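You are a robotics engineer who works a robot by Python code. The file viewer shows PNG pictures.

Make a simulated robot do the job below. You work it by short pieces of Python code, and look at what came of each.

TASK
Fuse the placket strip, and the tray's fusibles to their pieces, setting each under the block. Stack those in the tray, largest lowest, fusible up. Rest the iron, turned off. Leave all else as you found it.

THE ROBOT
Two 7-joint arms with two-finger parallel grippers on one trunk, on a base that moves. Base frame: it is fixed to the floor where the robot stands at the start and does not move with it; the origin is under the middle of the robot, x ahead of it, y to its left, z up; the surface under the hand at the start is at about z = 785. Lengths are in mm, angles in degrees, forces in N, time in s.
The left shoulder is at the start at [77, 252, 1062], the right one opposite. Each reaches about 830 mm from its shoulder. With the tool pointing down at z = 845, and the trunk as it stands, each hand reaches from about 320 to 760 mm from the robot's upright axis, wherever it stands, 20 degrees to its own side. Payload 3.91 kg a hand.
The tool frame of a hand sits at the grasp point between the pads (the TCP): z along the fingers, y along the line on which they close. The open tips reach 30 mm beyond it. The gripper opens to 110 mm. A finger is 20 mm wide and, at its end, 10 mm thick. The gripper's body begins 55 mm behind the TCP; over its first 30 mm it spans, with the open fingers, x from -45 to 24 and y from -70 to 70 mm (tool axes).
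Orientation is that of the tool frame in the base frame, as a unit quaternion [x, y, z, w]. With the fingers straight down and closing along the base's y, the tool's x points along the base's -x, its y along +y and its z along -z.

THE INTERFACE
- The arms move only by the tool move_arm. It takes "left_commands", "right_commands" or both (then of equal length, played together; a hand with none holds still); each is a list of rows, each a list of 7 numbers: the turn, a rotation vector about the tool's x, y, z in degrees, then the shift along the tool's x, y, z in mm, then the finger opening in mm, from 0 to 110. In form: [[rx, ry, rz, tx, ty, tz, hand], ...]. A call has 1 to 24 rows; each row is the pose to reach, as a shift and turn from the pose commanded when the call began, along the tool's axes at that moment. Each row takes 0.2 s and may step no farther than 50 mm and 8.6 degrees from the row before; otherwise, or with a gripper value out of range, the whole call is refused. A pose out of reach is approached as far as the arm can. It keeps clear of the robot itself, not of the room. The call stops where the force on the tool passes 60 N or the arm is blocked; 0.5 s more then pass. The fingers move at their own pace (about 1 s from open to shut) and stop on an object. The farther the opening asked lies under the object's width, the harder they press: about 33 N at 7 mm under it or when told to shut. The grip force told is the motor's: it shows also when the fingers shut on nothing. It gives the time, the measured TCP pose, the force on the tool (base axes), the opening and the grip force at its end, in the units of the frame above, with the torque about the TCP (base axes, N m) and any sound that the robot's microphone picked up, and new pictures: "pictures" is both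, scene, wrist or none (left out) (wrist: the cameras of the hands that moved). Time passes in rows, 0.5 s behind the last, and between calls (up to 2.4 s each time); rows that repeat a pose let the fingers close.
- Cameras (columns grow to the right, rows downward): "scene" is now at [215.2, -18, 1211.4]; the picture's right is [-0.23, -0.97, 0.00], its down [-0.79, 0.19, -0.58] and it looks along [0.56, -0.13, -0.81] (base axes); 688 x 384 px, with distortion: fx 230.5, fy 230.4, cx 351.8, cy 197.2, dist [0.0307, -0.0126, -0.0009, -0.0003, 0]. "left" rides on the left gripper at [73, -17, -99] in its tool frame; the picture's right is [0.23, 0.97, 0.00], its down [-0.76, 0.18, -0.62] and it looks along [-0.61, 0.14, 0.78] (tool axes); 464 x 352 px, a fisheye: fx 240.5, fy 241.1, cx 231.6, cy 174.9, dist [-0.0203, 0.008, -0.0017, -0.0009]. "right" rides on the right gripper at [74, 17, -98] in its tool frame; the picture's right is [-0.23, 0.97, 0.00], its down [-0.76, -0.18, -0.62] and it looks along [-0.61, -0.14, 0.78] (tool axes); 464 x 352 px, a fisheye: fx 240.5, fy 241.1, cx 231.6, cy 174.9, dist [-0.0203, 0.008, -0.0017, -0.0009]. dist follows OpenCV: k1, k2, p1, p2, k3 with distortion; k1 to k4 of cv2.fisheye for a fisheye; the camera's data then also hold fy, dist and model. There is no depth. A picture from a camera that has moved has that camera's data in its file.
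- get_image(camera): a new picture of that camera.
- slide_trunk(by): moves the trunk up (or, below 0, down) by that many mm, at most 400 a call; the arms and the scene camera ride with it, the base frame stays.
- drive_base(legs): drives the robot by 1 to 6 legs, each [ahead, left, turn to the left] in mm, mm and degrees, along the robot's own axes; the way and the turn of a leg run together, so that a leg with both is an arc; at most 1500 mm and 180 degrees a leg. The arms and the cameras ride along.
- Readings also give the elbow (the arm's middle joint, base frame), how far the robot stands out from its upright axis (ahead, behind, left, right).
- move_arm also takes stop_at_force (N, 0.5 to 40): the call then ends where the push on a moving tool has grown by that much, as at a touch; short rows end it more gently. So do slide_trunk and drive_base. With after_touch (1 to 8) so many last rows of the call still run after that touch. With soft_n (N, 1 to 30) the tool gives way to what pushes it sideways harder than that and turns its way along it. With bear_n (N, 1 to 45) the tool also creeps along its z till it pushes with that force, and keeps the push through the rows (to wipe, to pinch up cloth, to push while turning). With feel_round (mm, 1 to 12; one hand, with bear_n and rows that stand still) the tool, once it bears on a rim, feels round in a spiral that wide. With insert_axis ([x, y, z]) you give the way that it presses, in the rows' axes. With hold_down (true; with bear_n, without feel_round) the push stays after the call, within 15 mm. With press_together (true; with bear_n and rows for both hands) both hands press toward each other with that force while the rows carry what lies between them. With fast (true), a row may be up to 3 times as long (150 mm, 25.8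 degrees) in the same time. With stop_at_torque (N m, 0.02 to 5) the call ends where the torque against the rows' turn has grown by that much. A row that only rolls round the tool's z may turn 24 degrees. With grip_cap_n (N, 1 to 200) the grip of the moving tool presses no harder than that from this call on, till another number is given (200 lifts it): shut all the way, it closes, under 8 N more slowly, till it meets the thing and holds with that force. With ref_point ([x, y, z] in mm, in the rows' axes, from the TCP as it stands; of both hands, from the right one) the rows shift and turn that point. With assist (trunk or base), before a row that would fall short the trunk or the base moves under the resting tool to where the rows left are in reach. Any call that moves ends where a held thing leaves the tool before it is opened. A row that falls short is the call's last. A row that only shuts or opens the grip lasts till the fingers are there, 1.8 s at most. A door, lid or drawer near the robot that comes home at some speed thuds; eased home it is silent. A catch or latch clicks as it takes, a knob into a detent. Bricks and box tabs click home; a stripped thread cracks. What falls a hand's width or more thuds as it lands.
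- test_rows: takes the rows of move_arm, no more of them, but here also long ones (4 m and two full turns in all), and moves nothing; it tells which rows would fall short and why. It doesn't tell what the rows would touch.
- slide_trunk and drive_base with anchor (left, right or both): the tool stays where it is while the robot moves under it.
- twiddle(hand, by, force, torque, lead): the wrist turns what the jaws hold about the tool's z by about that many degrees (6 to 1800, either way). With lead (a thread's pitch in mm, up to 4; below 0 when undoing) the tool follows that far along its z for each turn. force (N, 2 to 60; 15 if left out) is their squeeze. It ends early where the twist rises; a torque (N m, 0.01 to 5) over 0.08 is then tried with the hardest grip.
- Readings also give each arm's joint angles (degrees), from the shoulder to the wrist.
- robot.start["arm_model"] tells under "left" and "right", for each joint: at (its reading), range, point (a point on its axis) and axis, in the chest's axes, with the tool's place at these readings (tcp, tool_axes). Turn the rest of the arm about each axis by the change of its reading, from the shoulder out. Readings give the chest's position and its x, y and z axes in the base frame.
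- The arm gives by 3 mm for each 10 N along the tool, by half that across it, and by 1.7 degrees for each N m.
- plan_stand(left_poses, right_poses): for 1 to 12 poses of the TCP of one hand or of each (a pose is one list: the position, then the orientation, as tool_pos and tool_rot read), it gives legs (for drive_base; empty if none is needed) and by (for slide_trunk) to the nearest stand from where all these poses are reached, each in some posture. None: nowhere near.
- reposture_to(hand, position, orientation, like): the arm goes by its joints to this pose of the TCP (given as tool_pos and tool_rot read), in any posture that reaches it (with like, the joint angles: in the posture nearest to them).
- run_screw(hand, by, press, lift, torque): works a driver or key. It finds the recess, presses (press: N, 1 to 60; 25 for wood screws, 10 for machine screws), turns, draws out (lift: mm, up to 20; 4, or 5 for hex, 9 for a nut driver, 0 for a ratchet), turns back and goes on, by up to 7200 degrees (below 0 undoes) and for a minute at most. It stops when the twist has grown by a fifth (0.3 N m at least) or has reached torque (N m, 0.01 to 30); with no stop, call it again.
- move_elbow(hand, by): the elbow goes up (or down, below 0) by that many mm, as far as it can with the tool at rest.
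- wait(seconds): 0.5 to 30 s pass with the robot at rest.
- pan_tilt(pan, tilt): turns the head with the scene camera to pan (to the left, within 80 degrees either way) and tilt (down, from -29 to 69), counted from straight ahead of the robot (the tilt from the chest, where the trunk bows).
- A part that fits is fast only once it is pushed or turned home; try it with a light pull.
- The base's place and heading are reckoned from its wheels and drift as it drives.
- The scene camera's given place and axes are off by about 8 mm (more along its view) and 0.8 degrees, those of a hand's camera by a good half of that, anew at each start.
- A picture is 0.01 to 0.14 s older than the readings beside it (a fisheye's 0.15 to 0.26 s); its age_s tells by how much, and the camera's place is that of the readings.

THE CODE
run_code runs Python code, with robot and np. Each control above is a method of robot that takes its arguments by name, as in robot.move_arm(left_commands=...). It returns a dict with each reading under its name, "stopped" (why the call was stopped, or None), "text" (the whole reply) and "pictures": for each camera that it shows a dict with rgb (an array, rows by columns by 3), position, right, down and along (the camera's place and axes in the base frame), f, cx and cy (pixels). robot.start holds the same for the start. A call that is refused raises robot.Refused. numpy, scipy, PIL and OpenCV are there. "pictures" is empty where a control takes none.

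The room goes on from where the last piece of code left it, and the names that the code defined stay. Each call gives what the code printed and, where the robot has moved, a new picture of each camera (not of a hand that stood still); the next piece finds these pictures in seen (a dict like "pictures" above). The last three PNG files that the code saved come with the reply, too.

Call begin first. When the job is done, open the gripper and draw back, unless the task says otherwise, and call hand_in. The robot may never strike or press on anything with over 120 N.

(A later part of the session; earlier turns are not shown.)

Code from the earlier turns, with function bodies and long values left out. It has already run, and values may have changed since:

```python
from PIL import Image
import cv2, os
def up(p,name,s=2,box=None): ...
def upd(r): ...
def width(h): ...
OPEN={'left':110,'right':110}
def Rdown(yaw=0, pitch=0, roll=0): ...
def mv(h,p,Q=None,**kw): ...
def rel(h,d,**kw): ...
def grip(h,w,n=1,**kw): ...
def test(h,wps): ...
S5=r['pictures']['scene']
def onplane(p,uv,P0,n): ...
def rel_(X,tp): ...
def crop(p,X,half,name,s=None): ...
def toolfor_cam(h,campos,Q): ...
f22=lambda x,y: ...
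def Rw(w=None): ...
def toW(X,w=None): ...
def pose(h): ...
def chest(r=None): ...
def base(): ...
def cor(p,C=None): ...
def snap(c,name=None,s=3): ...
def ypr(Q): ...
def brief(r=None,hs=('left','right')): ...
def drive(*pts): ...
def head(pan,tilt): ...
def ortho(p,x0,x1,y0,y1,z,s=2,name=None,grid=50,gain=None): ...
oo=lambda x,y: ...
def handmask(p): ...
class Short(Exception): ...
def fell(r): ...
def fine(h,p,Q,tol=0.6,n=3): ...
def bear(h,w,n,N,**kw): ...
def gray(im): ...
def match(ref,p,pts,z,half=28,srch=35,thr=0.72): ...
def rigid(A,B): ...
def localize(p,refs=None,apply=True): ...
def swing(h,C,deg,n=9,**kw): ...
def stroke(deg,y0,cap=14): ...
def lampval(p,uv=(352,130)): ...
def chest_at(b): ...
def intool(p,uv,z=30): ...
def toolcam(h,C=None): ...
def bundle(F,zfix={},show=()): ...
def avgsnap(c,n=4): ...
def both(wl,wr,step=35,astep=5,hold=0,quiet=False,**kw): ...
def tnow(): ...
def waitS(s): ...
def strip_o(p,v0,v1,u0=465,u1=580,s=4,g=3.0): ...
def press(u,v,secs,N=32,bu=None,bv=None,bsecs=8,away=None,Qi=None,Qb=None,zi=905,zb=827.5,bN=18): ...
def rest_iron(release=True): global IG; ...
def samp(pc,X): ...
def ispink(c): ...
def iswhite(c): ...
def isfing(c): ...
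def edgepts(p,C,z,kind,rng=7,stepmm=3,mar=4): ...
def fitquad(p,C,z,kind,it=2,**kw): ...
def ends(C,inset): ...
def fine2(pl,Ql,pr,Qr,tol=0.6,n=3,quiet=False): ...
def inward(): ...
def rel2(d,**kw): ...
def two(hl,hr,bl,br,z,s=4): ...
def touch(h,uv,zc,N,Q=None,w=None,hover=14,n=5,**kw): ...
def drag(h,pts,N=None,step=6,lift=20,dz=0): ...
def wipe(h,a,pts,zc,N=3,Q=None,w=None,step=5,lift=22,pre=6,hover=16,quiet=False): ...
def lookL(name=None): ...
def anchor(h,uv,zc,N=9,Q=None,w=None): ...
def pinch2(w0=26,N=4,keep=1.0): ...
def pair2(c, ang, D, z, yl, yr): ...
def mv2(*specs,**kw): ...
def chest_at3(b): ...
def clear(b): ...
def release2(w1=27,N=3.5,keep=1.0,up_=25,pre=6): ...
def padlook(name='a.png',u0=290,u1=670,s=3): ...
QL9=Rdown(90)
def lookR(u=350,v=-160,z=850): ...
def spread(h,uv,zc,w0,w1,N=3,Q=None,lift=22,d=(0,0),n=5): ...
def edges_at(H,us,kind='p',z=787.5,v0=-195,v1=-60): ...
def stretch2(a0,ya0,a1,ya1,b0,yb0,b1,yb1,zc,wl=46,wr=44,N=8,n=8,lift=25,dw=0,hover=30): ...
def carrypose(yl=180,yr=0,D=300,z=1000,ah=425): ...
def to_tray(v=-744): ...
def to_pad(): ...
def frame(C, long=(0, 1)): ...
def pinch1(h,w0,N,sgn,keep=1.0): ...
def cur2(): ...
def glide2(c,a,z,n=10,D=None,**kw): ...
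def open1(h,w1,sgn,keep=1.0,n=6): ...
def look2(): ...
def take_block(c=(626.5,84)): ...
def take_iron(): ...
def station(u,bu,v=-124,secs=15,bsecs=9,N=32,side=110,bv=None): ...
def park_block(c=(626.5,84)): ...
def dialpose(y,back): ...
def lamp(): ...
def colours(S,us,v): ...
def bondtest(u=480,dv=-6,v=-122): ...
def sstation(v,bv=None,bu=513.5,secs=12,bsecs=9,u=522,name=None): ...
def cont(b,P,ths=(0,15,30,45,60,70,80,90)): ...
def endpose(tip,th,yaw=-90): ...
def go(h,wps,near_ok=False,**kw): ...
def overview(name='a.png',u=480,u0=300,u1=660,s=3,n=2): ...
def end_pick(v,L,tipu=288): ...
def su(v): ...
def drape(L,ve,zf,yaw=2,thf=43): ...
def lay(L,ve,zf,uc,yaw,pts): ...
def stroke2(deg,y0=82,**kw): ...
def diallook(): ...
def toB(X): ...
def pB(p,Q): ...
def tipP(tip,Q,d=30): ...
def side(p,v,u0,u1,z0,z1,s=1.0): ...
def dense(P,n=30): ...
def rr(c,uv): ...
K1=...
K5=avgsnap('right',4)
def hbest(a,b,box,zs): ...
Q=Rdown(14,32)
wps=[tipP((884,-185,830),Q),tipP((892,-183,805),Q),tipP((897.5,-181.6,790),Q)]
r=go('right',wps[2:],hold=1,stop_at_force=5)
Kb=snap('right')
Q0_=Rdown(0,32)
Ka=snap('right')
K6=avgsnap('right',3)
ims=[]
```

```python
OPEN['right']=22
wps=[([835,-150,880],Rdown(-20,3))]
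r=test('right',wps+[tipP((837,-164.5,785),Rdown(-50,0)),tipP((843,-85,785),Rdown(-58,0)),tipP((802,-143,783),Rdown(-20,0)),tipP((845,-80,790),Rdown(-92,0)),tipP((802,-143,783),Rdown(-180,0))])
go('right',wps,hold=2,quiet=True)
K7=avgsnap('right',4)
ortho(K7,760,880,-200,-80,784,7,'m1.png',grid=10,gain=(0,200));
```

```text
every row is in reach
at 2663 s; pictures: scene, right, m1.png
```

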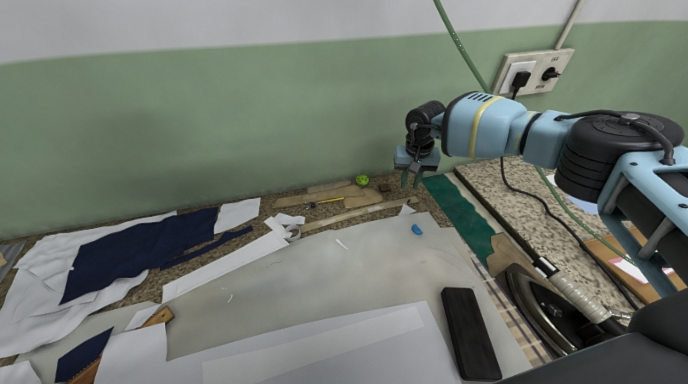

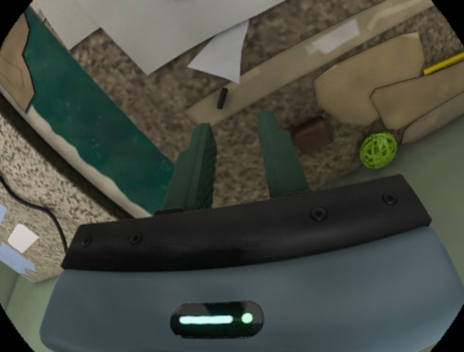

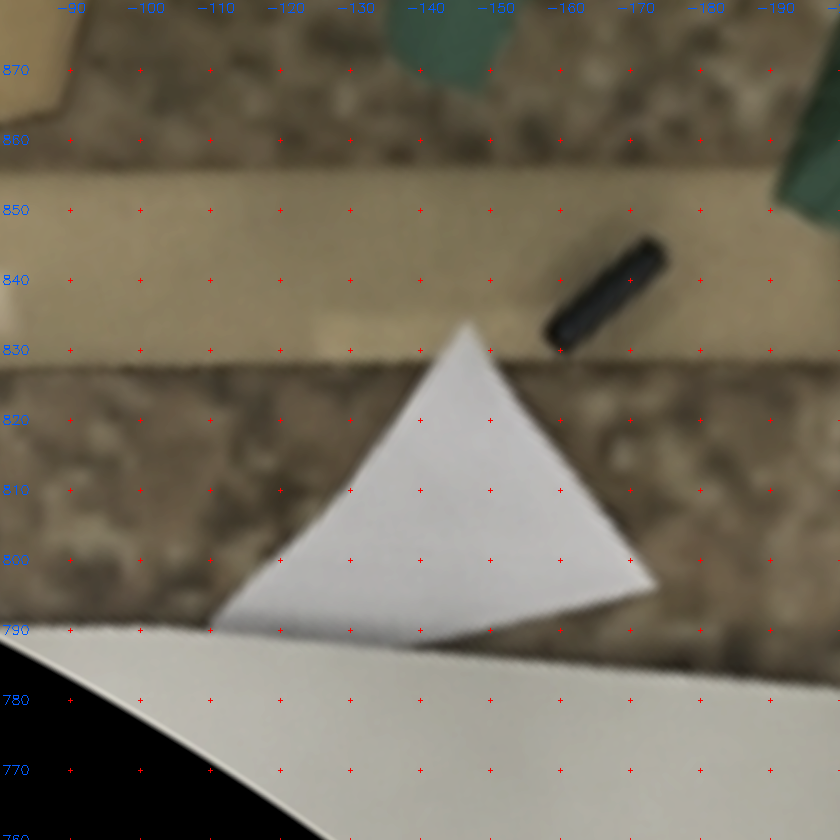

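```python
grip('right',26,1,grip_cap_n=200)
Q=Rdown(-180)
go('right',[([810,-145,885],Rdown(-100)),([804,-141,860],Q),([804,-141,830],Q)],hold=1,quiet=True)
fine('right',[804,-141,817],Q,tol=0.9,n=3)
Ka=snap('right')
w=pinch1('right',26,4.5,-1); print(w)
Kb=snap('right')
p0=pose('right')[0]
go('right',[(p0+[2,0,8],Q),(p0+[10,0,25],Q),(p0+[12,0,55],Q)],step=8,hold=2)
Kc=snap('right')
Image.fromarray(np.hstack([h['rgb'][40:170,150:320] for h in (Ka,Kb,Kc)]).astype(np.uint8)).resize((1530,390),Image.BICUBIC).save('a.png')
```

```text
t 2663.4 stop: - | base [191.4 171.    0.2] trunk 93.0
  right [ 834.2 -152.8  881.6] ypr [-20.3   3.    0. ] F [0.1 0.1 0.4] T [-0.01, 0.01, -0.02] w 24.2 g 0.1 J [112, 35, -103, 60, -86, 74, -135]
t 2671.2 stop: - | base [191.4 171.    0.2] trunk 93.0
  right [ 804.2 -141.5  815.7] ypr [179.9  -0.2   0.1] F [-0.8 -0.7 -1. ] T [-0.05, -0.02, -0.01] w 26.4 g 0.1 J [107, 36, -108, 63, -86, 68, 28]
t 2672.8 stop: - | base [191.4 171.    0.2] trunk 93.0
  right [ 804.6 -140.6  811.3] ypr [179.9  -0.2   0.1] F [-0.3 -0.1  2.4] T [0.04, 0.04, 0.03] w 26.6 g 0.1 J [107, 35, -107, 63, -86, 68, 28]
t 2674.5 stop: - | base [191.3 171.    0.2] trunk 93.0
  right [ 804.5 -128.6  811.5] ypr [180.   -0.5   0.2] F [-0.6 -0.8  3.9] T [-0.01, 0.05, 0.03] w 2.0 g 10.1 J [107, 34, -107, 63, -86, 68, 29]
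2.0
t 2676.9 stop: - | base [191.4 171.    0.2] trunk 93.0
  right [ 815.9 -129.6  864.7] ypr [179.9   0.1   0.1] F [-0.3 -0.2  0.2] T [0.01, -0.0, 0.0] w 2.0 g 10.1 J [111, 35, -106, 63, -84, 74, 28]
at 2677 s; pictures: scene, right, a.png
```

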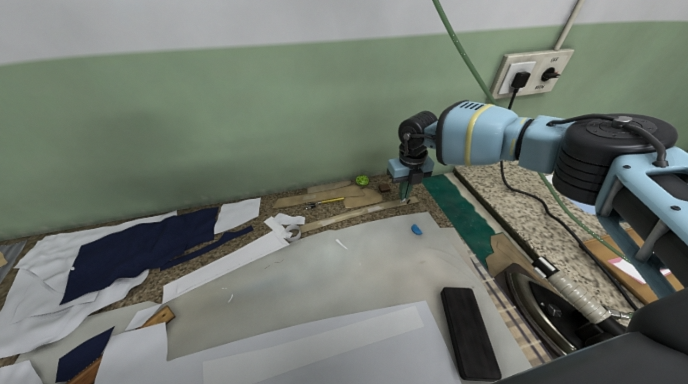

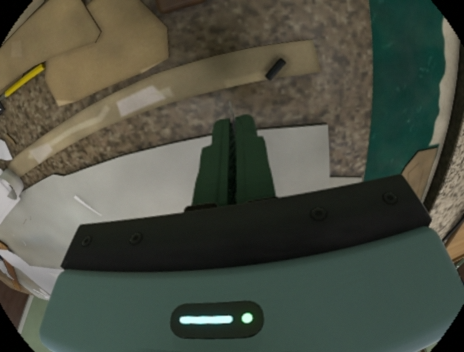

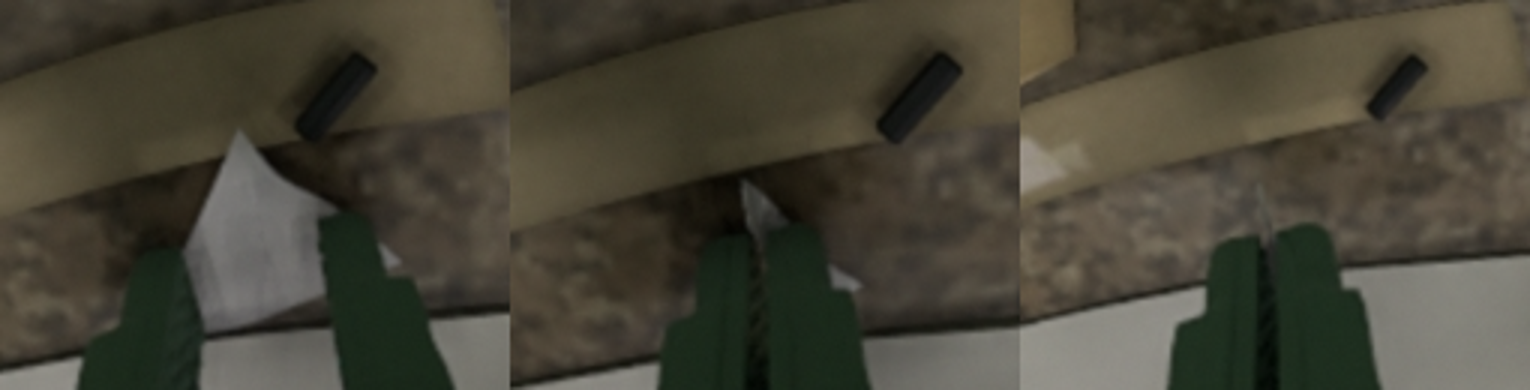

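```python
QS=Rdown(-95)
go('right',[([835,-100,872],Rdown(-135)),([835,-74,862],QS)],step=15,astep=5,hold=1,quiet=True)
OPEN['left']=88
wps=[([650,400,980],QL9),([780,260,920],Rdown(95,-35)),([815,160,880],Rdown(92,-62))]
r=test('left',wps)
if 'every row' in r['text']:
    go('left',wps,hold=2,quiet=True)
    LK=avgsnap('left',3); up(LK,'a.png',2)
    Image.fromarray(side(LK,-80,770,910,760,880,6)).save('b.png')
```

```text
every row is in reach
at 2685 s; pictures: scene, right, left, a.png, b.png
```

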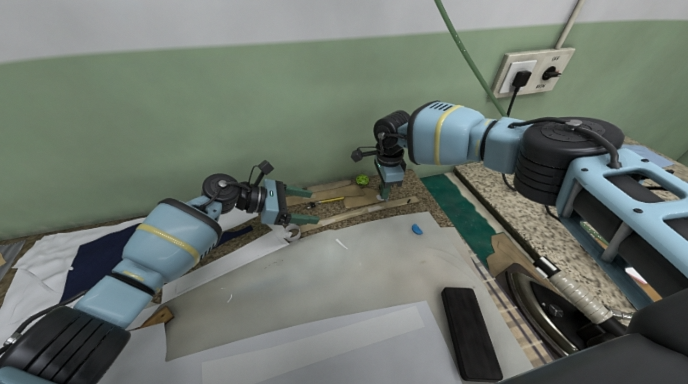

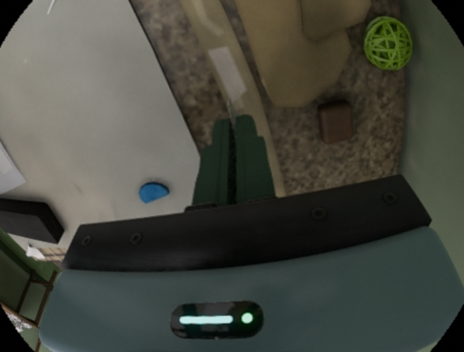

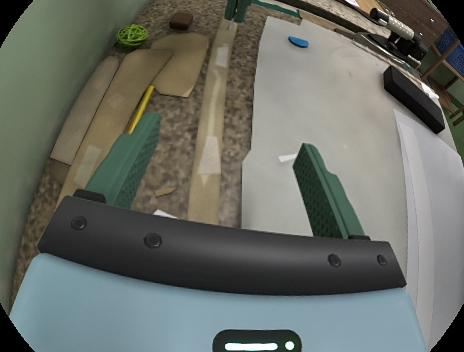

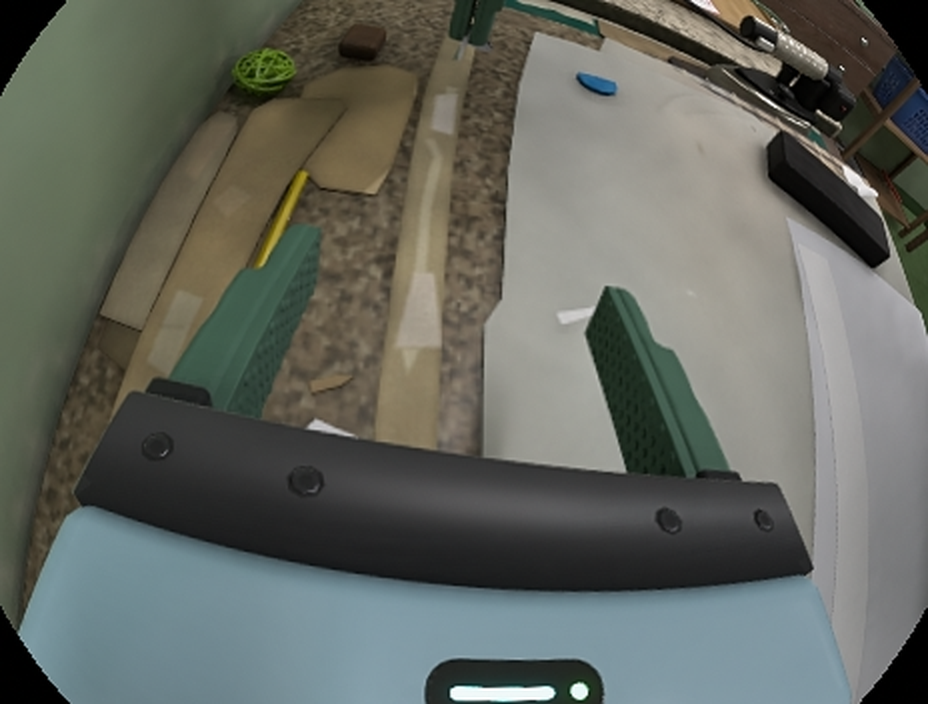

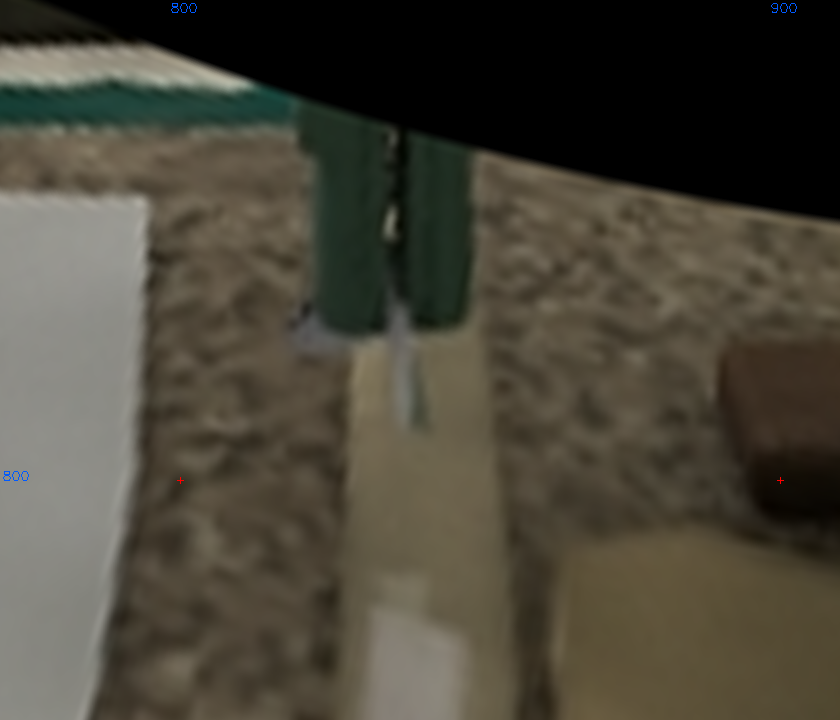

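```python
go('right',[([852,-74,845],QS),([850,-74,832],QS),([841,-74,818],QS)],step=4,hold=2,quiet=True)
La=snap('left')
bear('right',0,5,3)
Ka=snap('right')
open1('right',26,-1,keep=0.2)
Kb=snap('right'); Lb=snap('left')
rel('right',[0,0,25],step=8,quiet=True)
go('right',[([850,-110,880],Rdown(-60))],hold=2,quiet=True)
K8=avgsnap('right',3)
Image.fromarray(np.hstack([ortho(h,780,920,-190,-20,784,4,grid=20) for h in (S5,K8)])).save('m1.png')
Image.fromarray(np.hstack([h['rgb'][40:170,150:320] for h in (Ka,Kb)]).astype(np.uint8)).resize((1020,390),Image.BICUBIC).save('a.png')
```

```text
t 2689.7 stop: - | base [191.4 171.    0.2] trunk 93.0
  right [839.6 -73.6 815.2] ypr [-95.    0.3   0. ] F [-0.   0.3  0.6] T [-0.04, 0.03, 0.03] w 2.0 g 10.7 J [105, 22, -104, 49, -85, 72, -58]
t 2691.3 stop: - | base [191.4 171.    0.2] trunk 93.0
  right [843.6 -75.  814.9] ypr [-94.6   0.3   0.2] F [-0.6 -1.1  0.1] T [-0.0, -0.02, -0.02] w 26.1 g 0.1 J [105, 22, -103, 47, -85, 72, -60]
at 2694 s; pictures: scene, right, m1.png, a.png
```

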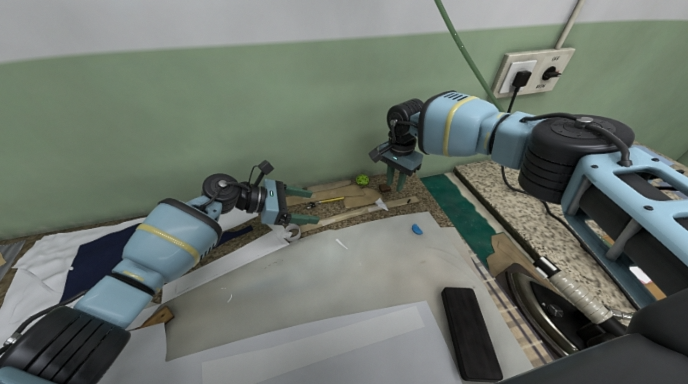

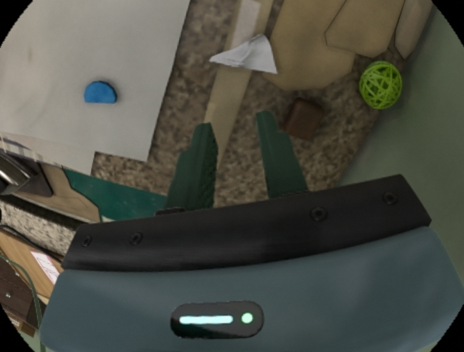

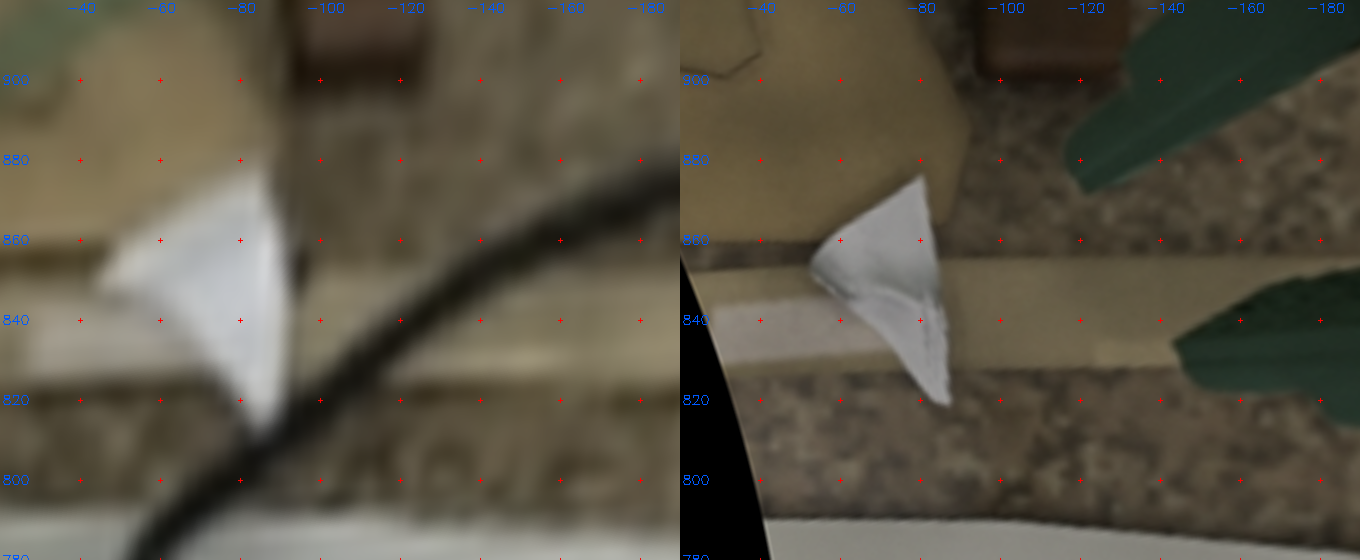

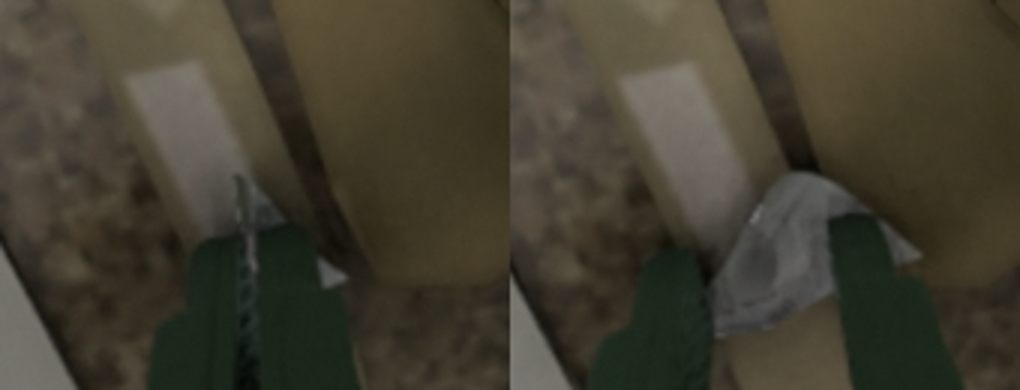

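```python
OPEN['right']=20
QC=Rdown(-50)
go('right',[([838,-165.5,860],QC),([838,-165.5,835],QC)],hold=2,quiet=True)
K9=avgsnap('right',3); LK=avgsnap('left',3); brief(None,('right',))
Image.fromarray(np.hstack([ortho(K9,815,860,-190,-145,787,10,grid=10,gain=(0,140)),np.array(Image.fromarray(K9['rgb'][60:160,170:290].astype(np.uint8)).resize((540,450),Image.BICUBIC))])).save('m2.png')
Image.fromarray(side(LK,-70,790,900,765,825,8)).save('b.png')
```

```text
t 2695.1 stop: - | base [191.3 171.    0.2] trunk 93.0
  right [ 838.3 -164.   836.4] ypr [-50.2  -0.1  -0.3] F [ 0.1  0.4 -0.7] T [0.03, -0.01, 0.05] w 20.1 g 0.0 J [106, 31, -101, 49, -86, 74, -112]
at 2695 s; pictures: scene, right, m2.png, b.png
```

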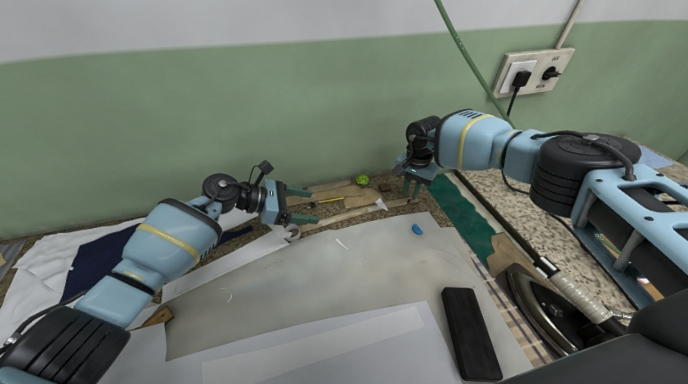

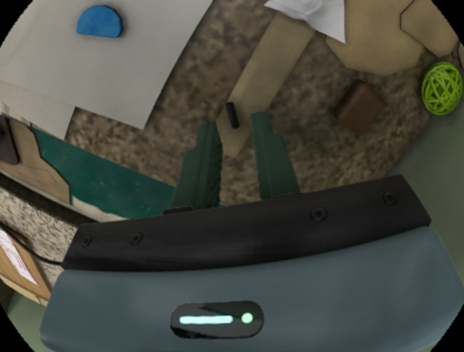

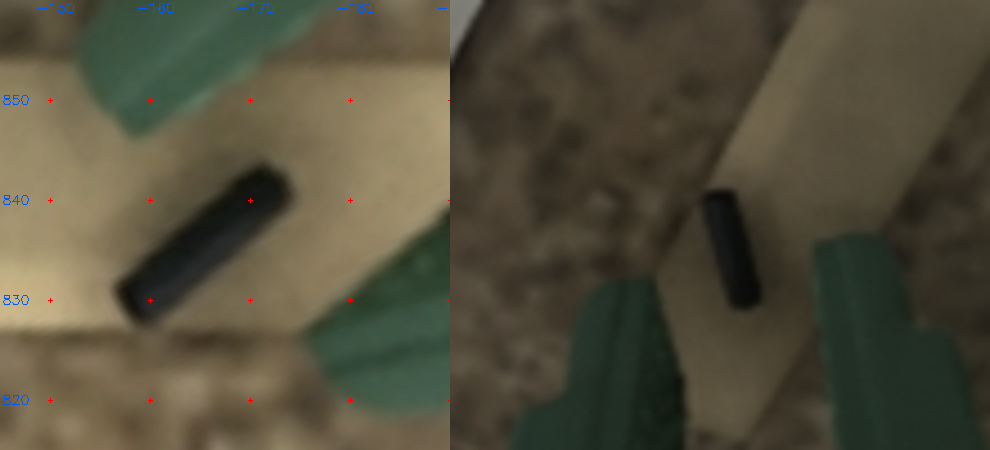

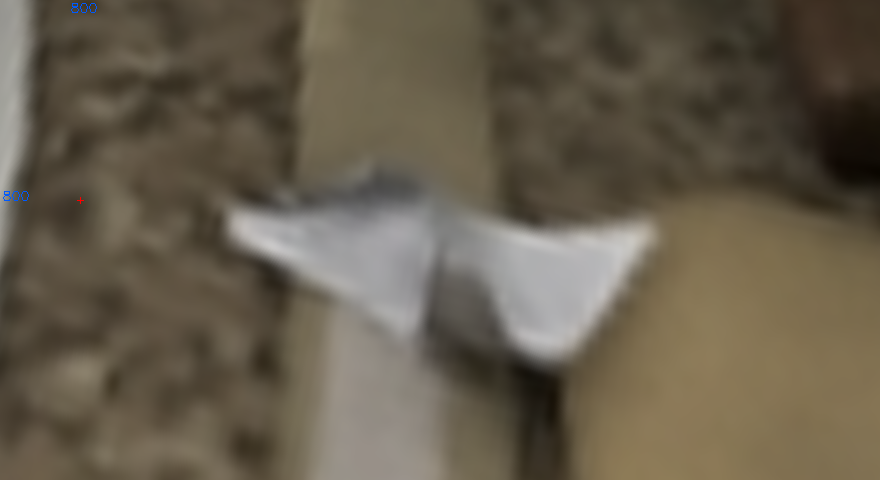

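```python
go('right',[([840,-140,865],Rdown(-70)),([846,-76,860],Rdown(-92))],quiet=True)
spread('right',(846,-76),814,22,36,N=4,Q=Rdown(-92),n=6)
OPEN['right']=20
go('right',[([850,-110,880],Rdown(-60))],hold=2,quiet=True)
K8=avgsnap('right',3); LK=avgsnap('left',3)
Image.fromarray(np.hstack([ortho(h,780,920,-190,-20,784,4,grid=20) for h in (S5,K8)])).save('m1.png')
Image.fromarray(side(LK,-70,790,900,765,825,8)).save('b.png')
```

```text
t 2699.3 stop: - | base [191.4 171.    0.2] trunk 93.0
  right [843.5 -75.1 813.1] ypr [-91.7  -0.4   0.1] F [-0.1  0.2  1.7] T [-0.05, 0.03, 0.0] w 22.3 g 0.1 J [104, 21, -102, 45, -85, 72, -64]
t 2711.3 stop: - | base [191.4 171.    0.2] trunk 92.0
  right [844.3 -76.  814.1] ypr [-91.7  -0.2  -0.2] F [-0.   0.   0.9] T [-0.03, 0.01, -0.01] w 34.9 g 0.1 J [104, 21, -102, 45, -85, 72, -64]
at 2714 s; pictures: scene, right, m1.png, b.png
```

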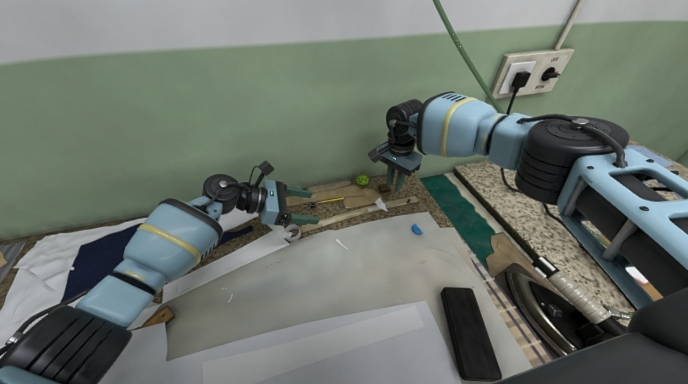

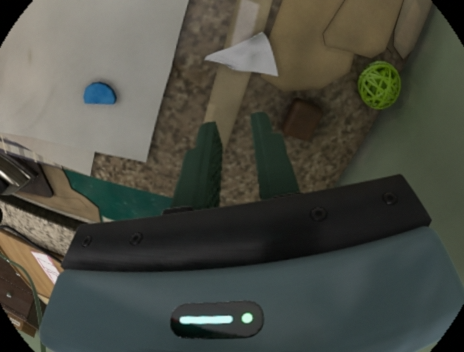

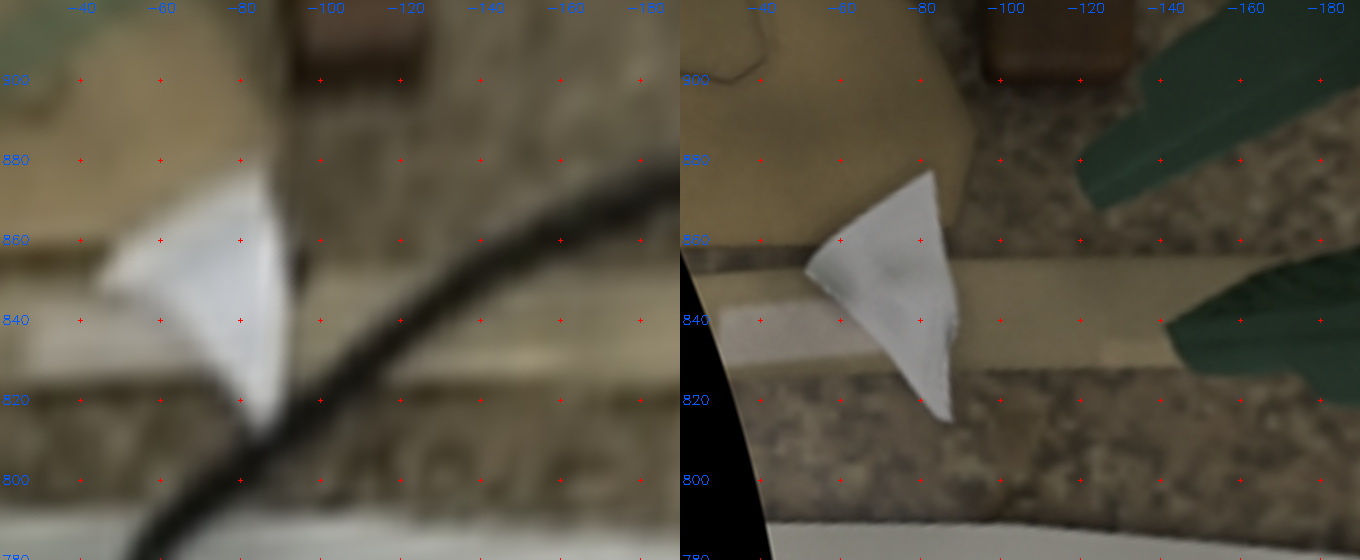

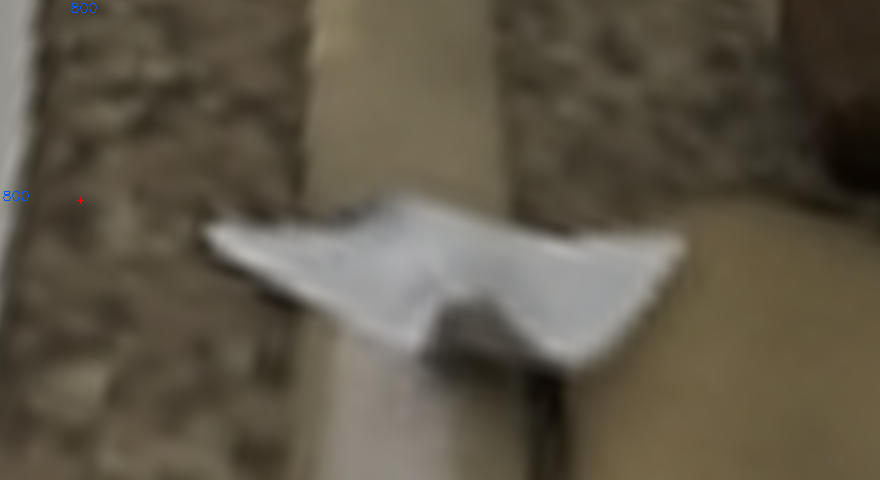

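```python
OPEN['right']=18
go('right',[([836.3,-165.3,860],QC),([836.3,-165.3,828],QC)],hold=1,quiet=True)
fine('right',[836.3,-165.3,822],QC,tol=0.9,n=3)
mv('right',[836.3,-165.3,814.2],QC,stop_at_force=2,hold=1)
Ka=snap('right')
grip('right',0,3,grip_cap_n=7)
Kb=snap('right')
rel('right',[0,0,16],step=5,hold=1)
Kc=snap('right')
Image.fromarray(np.hstack([h['rgb'][60:160,170:290] for h in (Ka,Kb,Kc)]).astype(np.uint8)).resize((1440,400),Image.BICUBIC).save('a.png')
```

```text
t 2717.1 stop: - | base [191.4 171.    0.2] trunk 92.0
  right [ 837.  -166.3  820.5] ypr [-49.9   0.2  -0.2] F [ 0.8 -0.2 -0.5] T [0.04, -0.01, 0.0] w 17.8 g 0.0 J [104, 31, -100, 47, -86, 72, -113]
t 2717.8 stop: - | base [191.4 171.    0.2] trunk 92.0
  right [ 836.1 -165.5  815.7] ypr [-49.8  -0.3   0.2] F [ 0.7  0.2 -0.5] T [0.01, -0.0, 0.0] w 17.8 g 0.0 J [103, 30, -100, 46, -86, 72, -114]
t 2720.2 stop: - | base [191.4 171.    0.2] trunk 92.0
  right [ 836.4 -164.6  816.9] ypr [-50.   -0.5   0.2] F [-0.   0.   1.4] T [-0.04, 0.02, -0.04] w 0.4 g 0.1 J [103, 30, -100, 46, -86, 72, -114]
t 2721.4 stop: - | base [191.3 171.    0.2] trunk 92.0
  right [ 836.4 -163.5  831.6] ypr [-50.   -0.4   0.3] F [0.5 0.2 0.4] T [0.02, -0.01, -0.02] w 0.4 g 0.0 J [105, 31, -100, 49, -86, 74, -113]
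at 2721 s; pictures: scene, right, a.png
```

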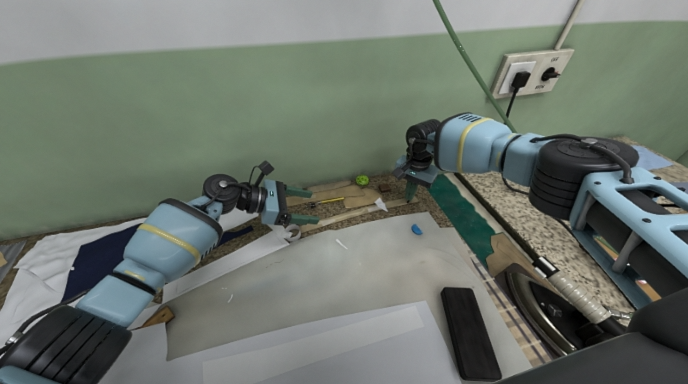

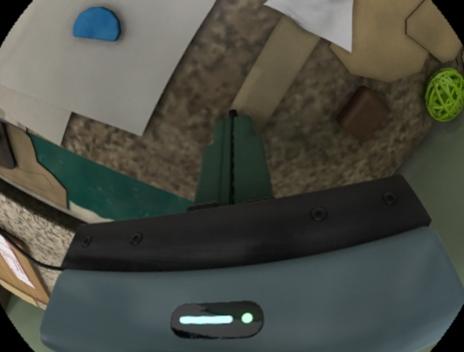

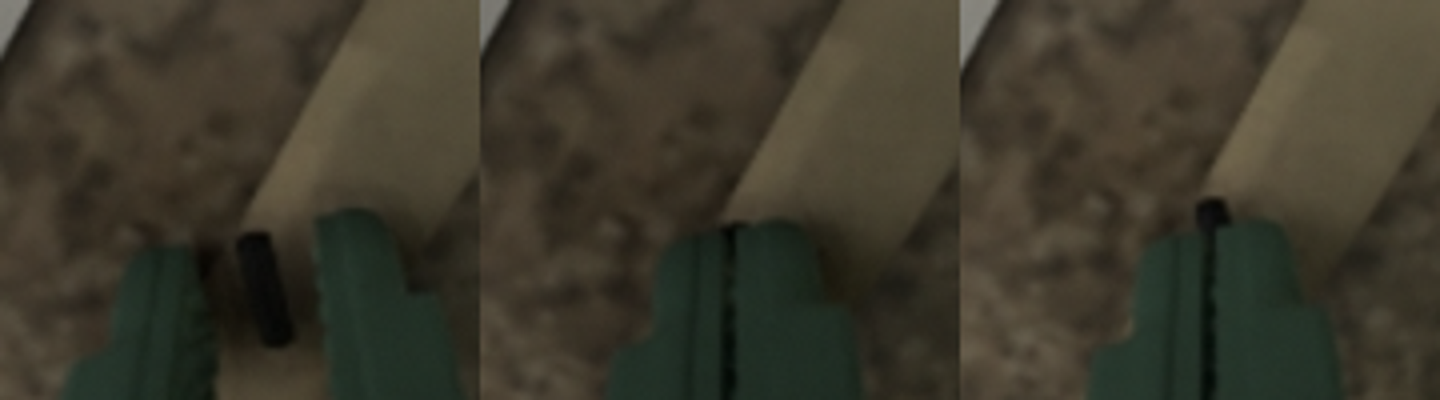

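```python
grip('right',18,2,grip_cap_n=200)
K9=avgsnap('right',2)
ortho(K9,815,860,-190,-145,786,10,'m2.png',grid=10,gain=(0,140))
fine('right',[836.3,-165.3,820],QC,tol=1,n=2)
bear('right',18,8,2.5)
Ka=snap('right')
Image.fromarray(Ka['rgb'][60:160,170:290].astype(np.uint8)).resize((480,400),Image.BICUBIC).save('a.png')
```

```text
t 2722.1 stop: - | base [191.4 171.    0.2] trunk 92.0
  right [ 836.5 -163.5  831.7] ypr [-50.   -0.4   0.3] F [ 0.1  0.2 -0.1] T [0.01, -0.02, -0.02] w 18.3 g 0.1 J [105, 31, -100, 49, -86, 74, -112]
t 2723.6 stop: - | base [191.4 171.    0.2] trunk 92.0
  right [ 836.6 -164.8  820.3] ypr [-50.4   0.4  -0.1] F [-1.3 -1.4  0.5] T [-0.01, 0.04, -0.02] w 18.3 g 0.0 J [104, 31, -100, 49, -87, 72, -112]
t 2725.5 stop: - | base [191.3 171.    0.2] trunk 92.0
  right [ 835.3 -167.2  812.6] ypr [-50.4   0.4  -0.1] F [ 0.  -0.2  0. ] T [-0.02, 0.02, 0.02] w 18.3 g 0.1 J [103, 31, -100, 47, -87, 72, -112]
at 2726 s; pictures: scene, right, m2.png, a.png
```

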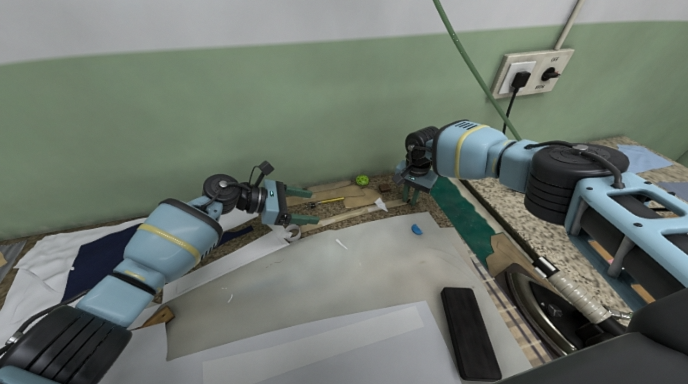

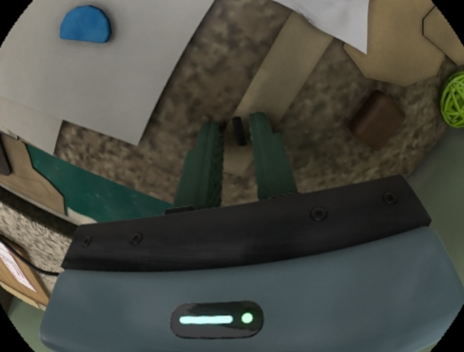

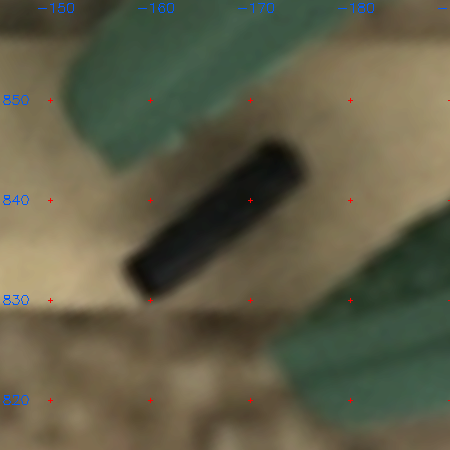

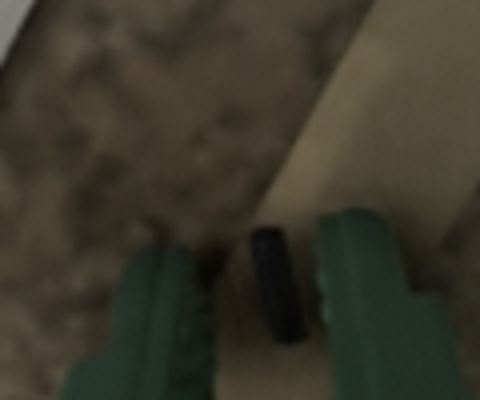

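```python
OPEN['right']=0
r=upd(robot.move_arm(right_commands=[[0,0,0,0,1.0,0,18],[0,0,0,0,2.0,0,14],[0,0,0,0,2.0,0,0],[0,0,0,0,2.0,0,0],[0,0,0,0,2.0,0,0]],grip_cap_n=8)); brief(r,('right',))
Kb=snap('right')
if width('right')>2.5:
    rel('right',[0,0,16],step=5,hold=1)
Kc=snap('right')
Image.fromarray(np.hstack([h['rgb'][60:160,170:290] for h in (Kb,Kc)]).astype(np.uint8)).resize((960,400),Image.BICUBIC).save('a.png')
```

```text
t 2727.5 stop: - | base [191.4 171.    0.2] trunk 92.0
  right [ 836. -164.  812.] ypr [-50.4   0.4  -0.1] F [-0.1 -0.1  0.3] T [-0.02, -0.02, -0.01] w 5.7 g 7.6 J [103, 30, -100, 47, -87, 72, -113]
t 2728.6 stop: - | base [191.4 171.    0.2] trunk 92.0
  right [ 838.5 -164.4  829. ] ypr [-50.4   0.4   0. ] F [ 0.1 -0.7  0.3] T [-0.02, -0.04, 0.0] w 5.7 g 7.7 J [105, 31, -100, 49, -87, 73, -112]
at 2729 s; pictures: scene, right, a.png
```

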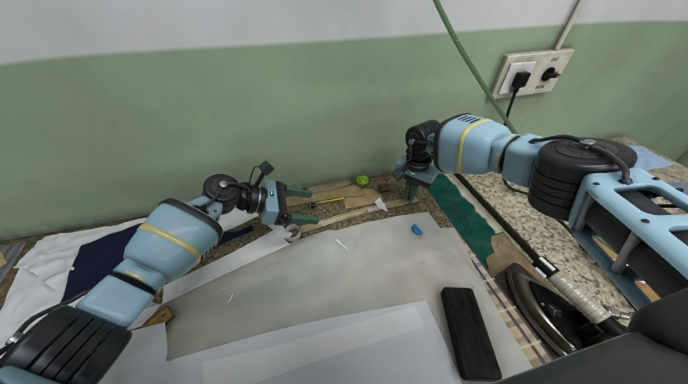

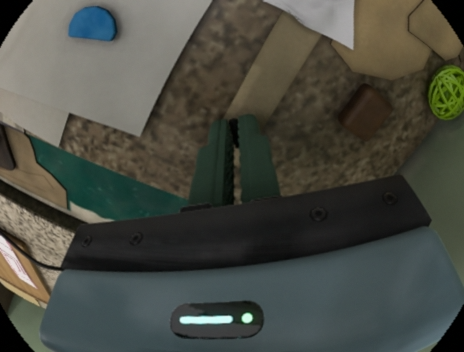

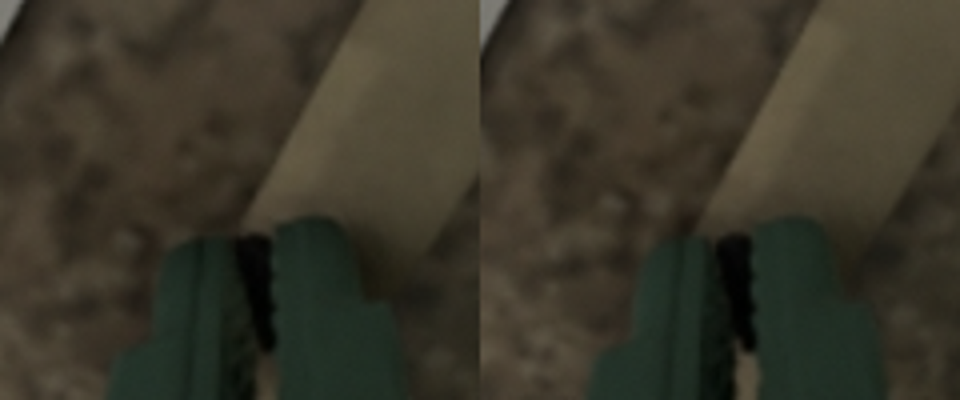

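```python
QD=Rdown(-60)
go('right',[([843,-104,828],QD)],step=10,hold=2,quiet=True)
fine('right',[843,-104,820],QD,tol=1.2,n=2)
bear('right',0,7,2.5)
grip('right',13,2)
rel('right',[0,0,25],step=6,quiet=True)
OPEN['right']=40
go('right',[([850,-150,890],Rdown(-30,5))],hold=2,quiet=True)
K8=avgsnap('right',3)
Image.fromarray(np.hstack([ortho(h,780,950,-190,-20,784,4,grid=20) for h in (S5,K8)])).save('m1.png')
```

```text
t 2731.8 stop: - | base [191.3 171.    0.2] trunk 92.0
  right [ 843.3 -104.5  821.7] ypr [-59.8   0.   -0.3] F [-0.7 -0.5  0.2] T [0.02, 0.01, -0.01] w 5.7 g 7.3 J [104, 24, -100, 46, -88, 74, -98]
t 2733.5 stop: - | base [191.3 171.    0.2] trunk 92.0
  right [ 844.1 -104.5  813.8] ypr [-59.9   0.   -0.3] F [ 0.1  0.2 -0. ] T [0.01, 0.02, 0.01] w 5.7 g 7.0 J [103, 24, -100, 45, -88, 73, -98]
t 2734.3 stop: - | base [191.4 171.    0.2] trunk 92.0
  right [ 844.1 -104.1  813.9] ypr [-59.9  -0.3   0.1] F [-0.2 -0.   0.2] T [0.01, 0.01, -0.04] w 12.4 g 0.1 J [103, 24, -99, 45, -87, 73, -98]
at 2737 s; pictures: scene, right, m1.png
```

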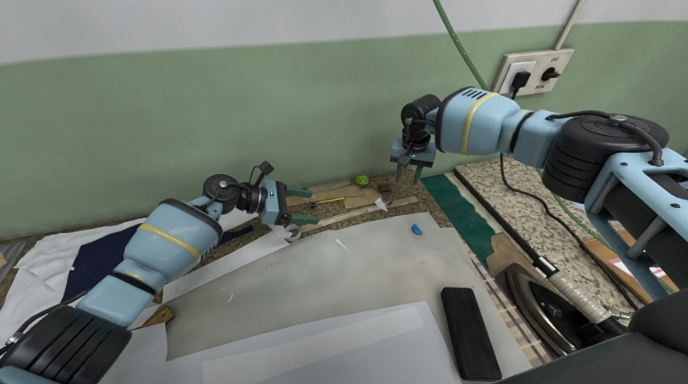

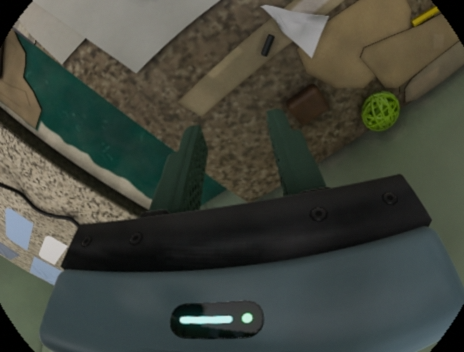

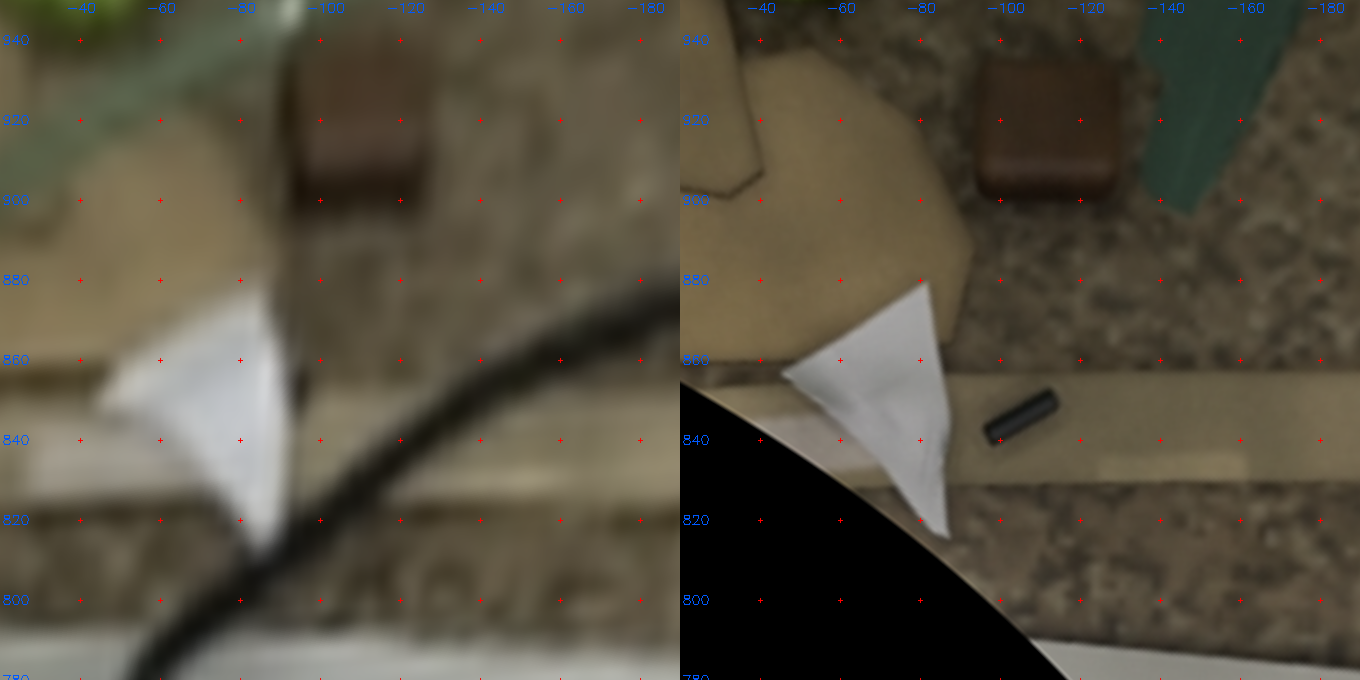

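```python
go('left',[([780,260,920],Rdown(95,-35)),([650,420,980],QL9),([560,540,1010],QL9)],quiet=True)
go('right',[([830,-20,920],Rdown(-15,10)),([830,170,915],Rdown(-10,8))],hold=2,quiet=True)
K10=avgsnap('right',3)
ims=[]
for k in ['S0','S2','S3','V9','N1','K10']:
    d=globals()[k]
    im=ortho(d,760,920,130,300,783,2.7,grid=20); cv2.putText(im,k,(350,420),0,0.8,(255,0,0),2); ims.append(im)
Image.fromarray(np.vstack([np.hstack(ims[i:i+3]) for i in (0,3)])).save('m1.png')
Image.fromarray(np.hstack([ortho(globals()[k],890,1010,-90,10,803,3.4,grid=20) for k in ['S0','S5','V9','N1']])).save('m2.png')
```

```text
at 2743 s; pictures: scene, right, left, m1.png, m2.png
```

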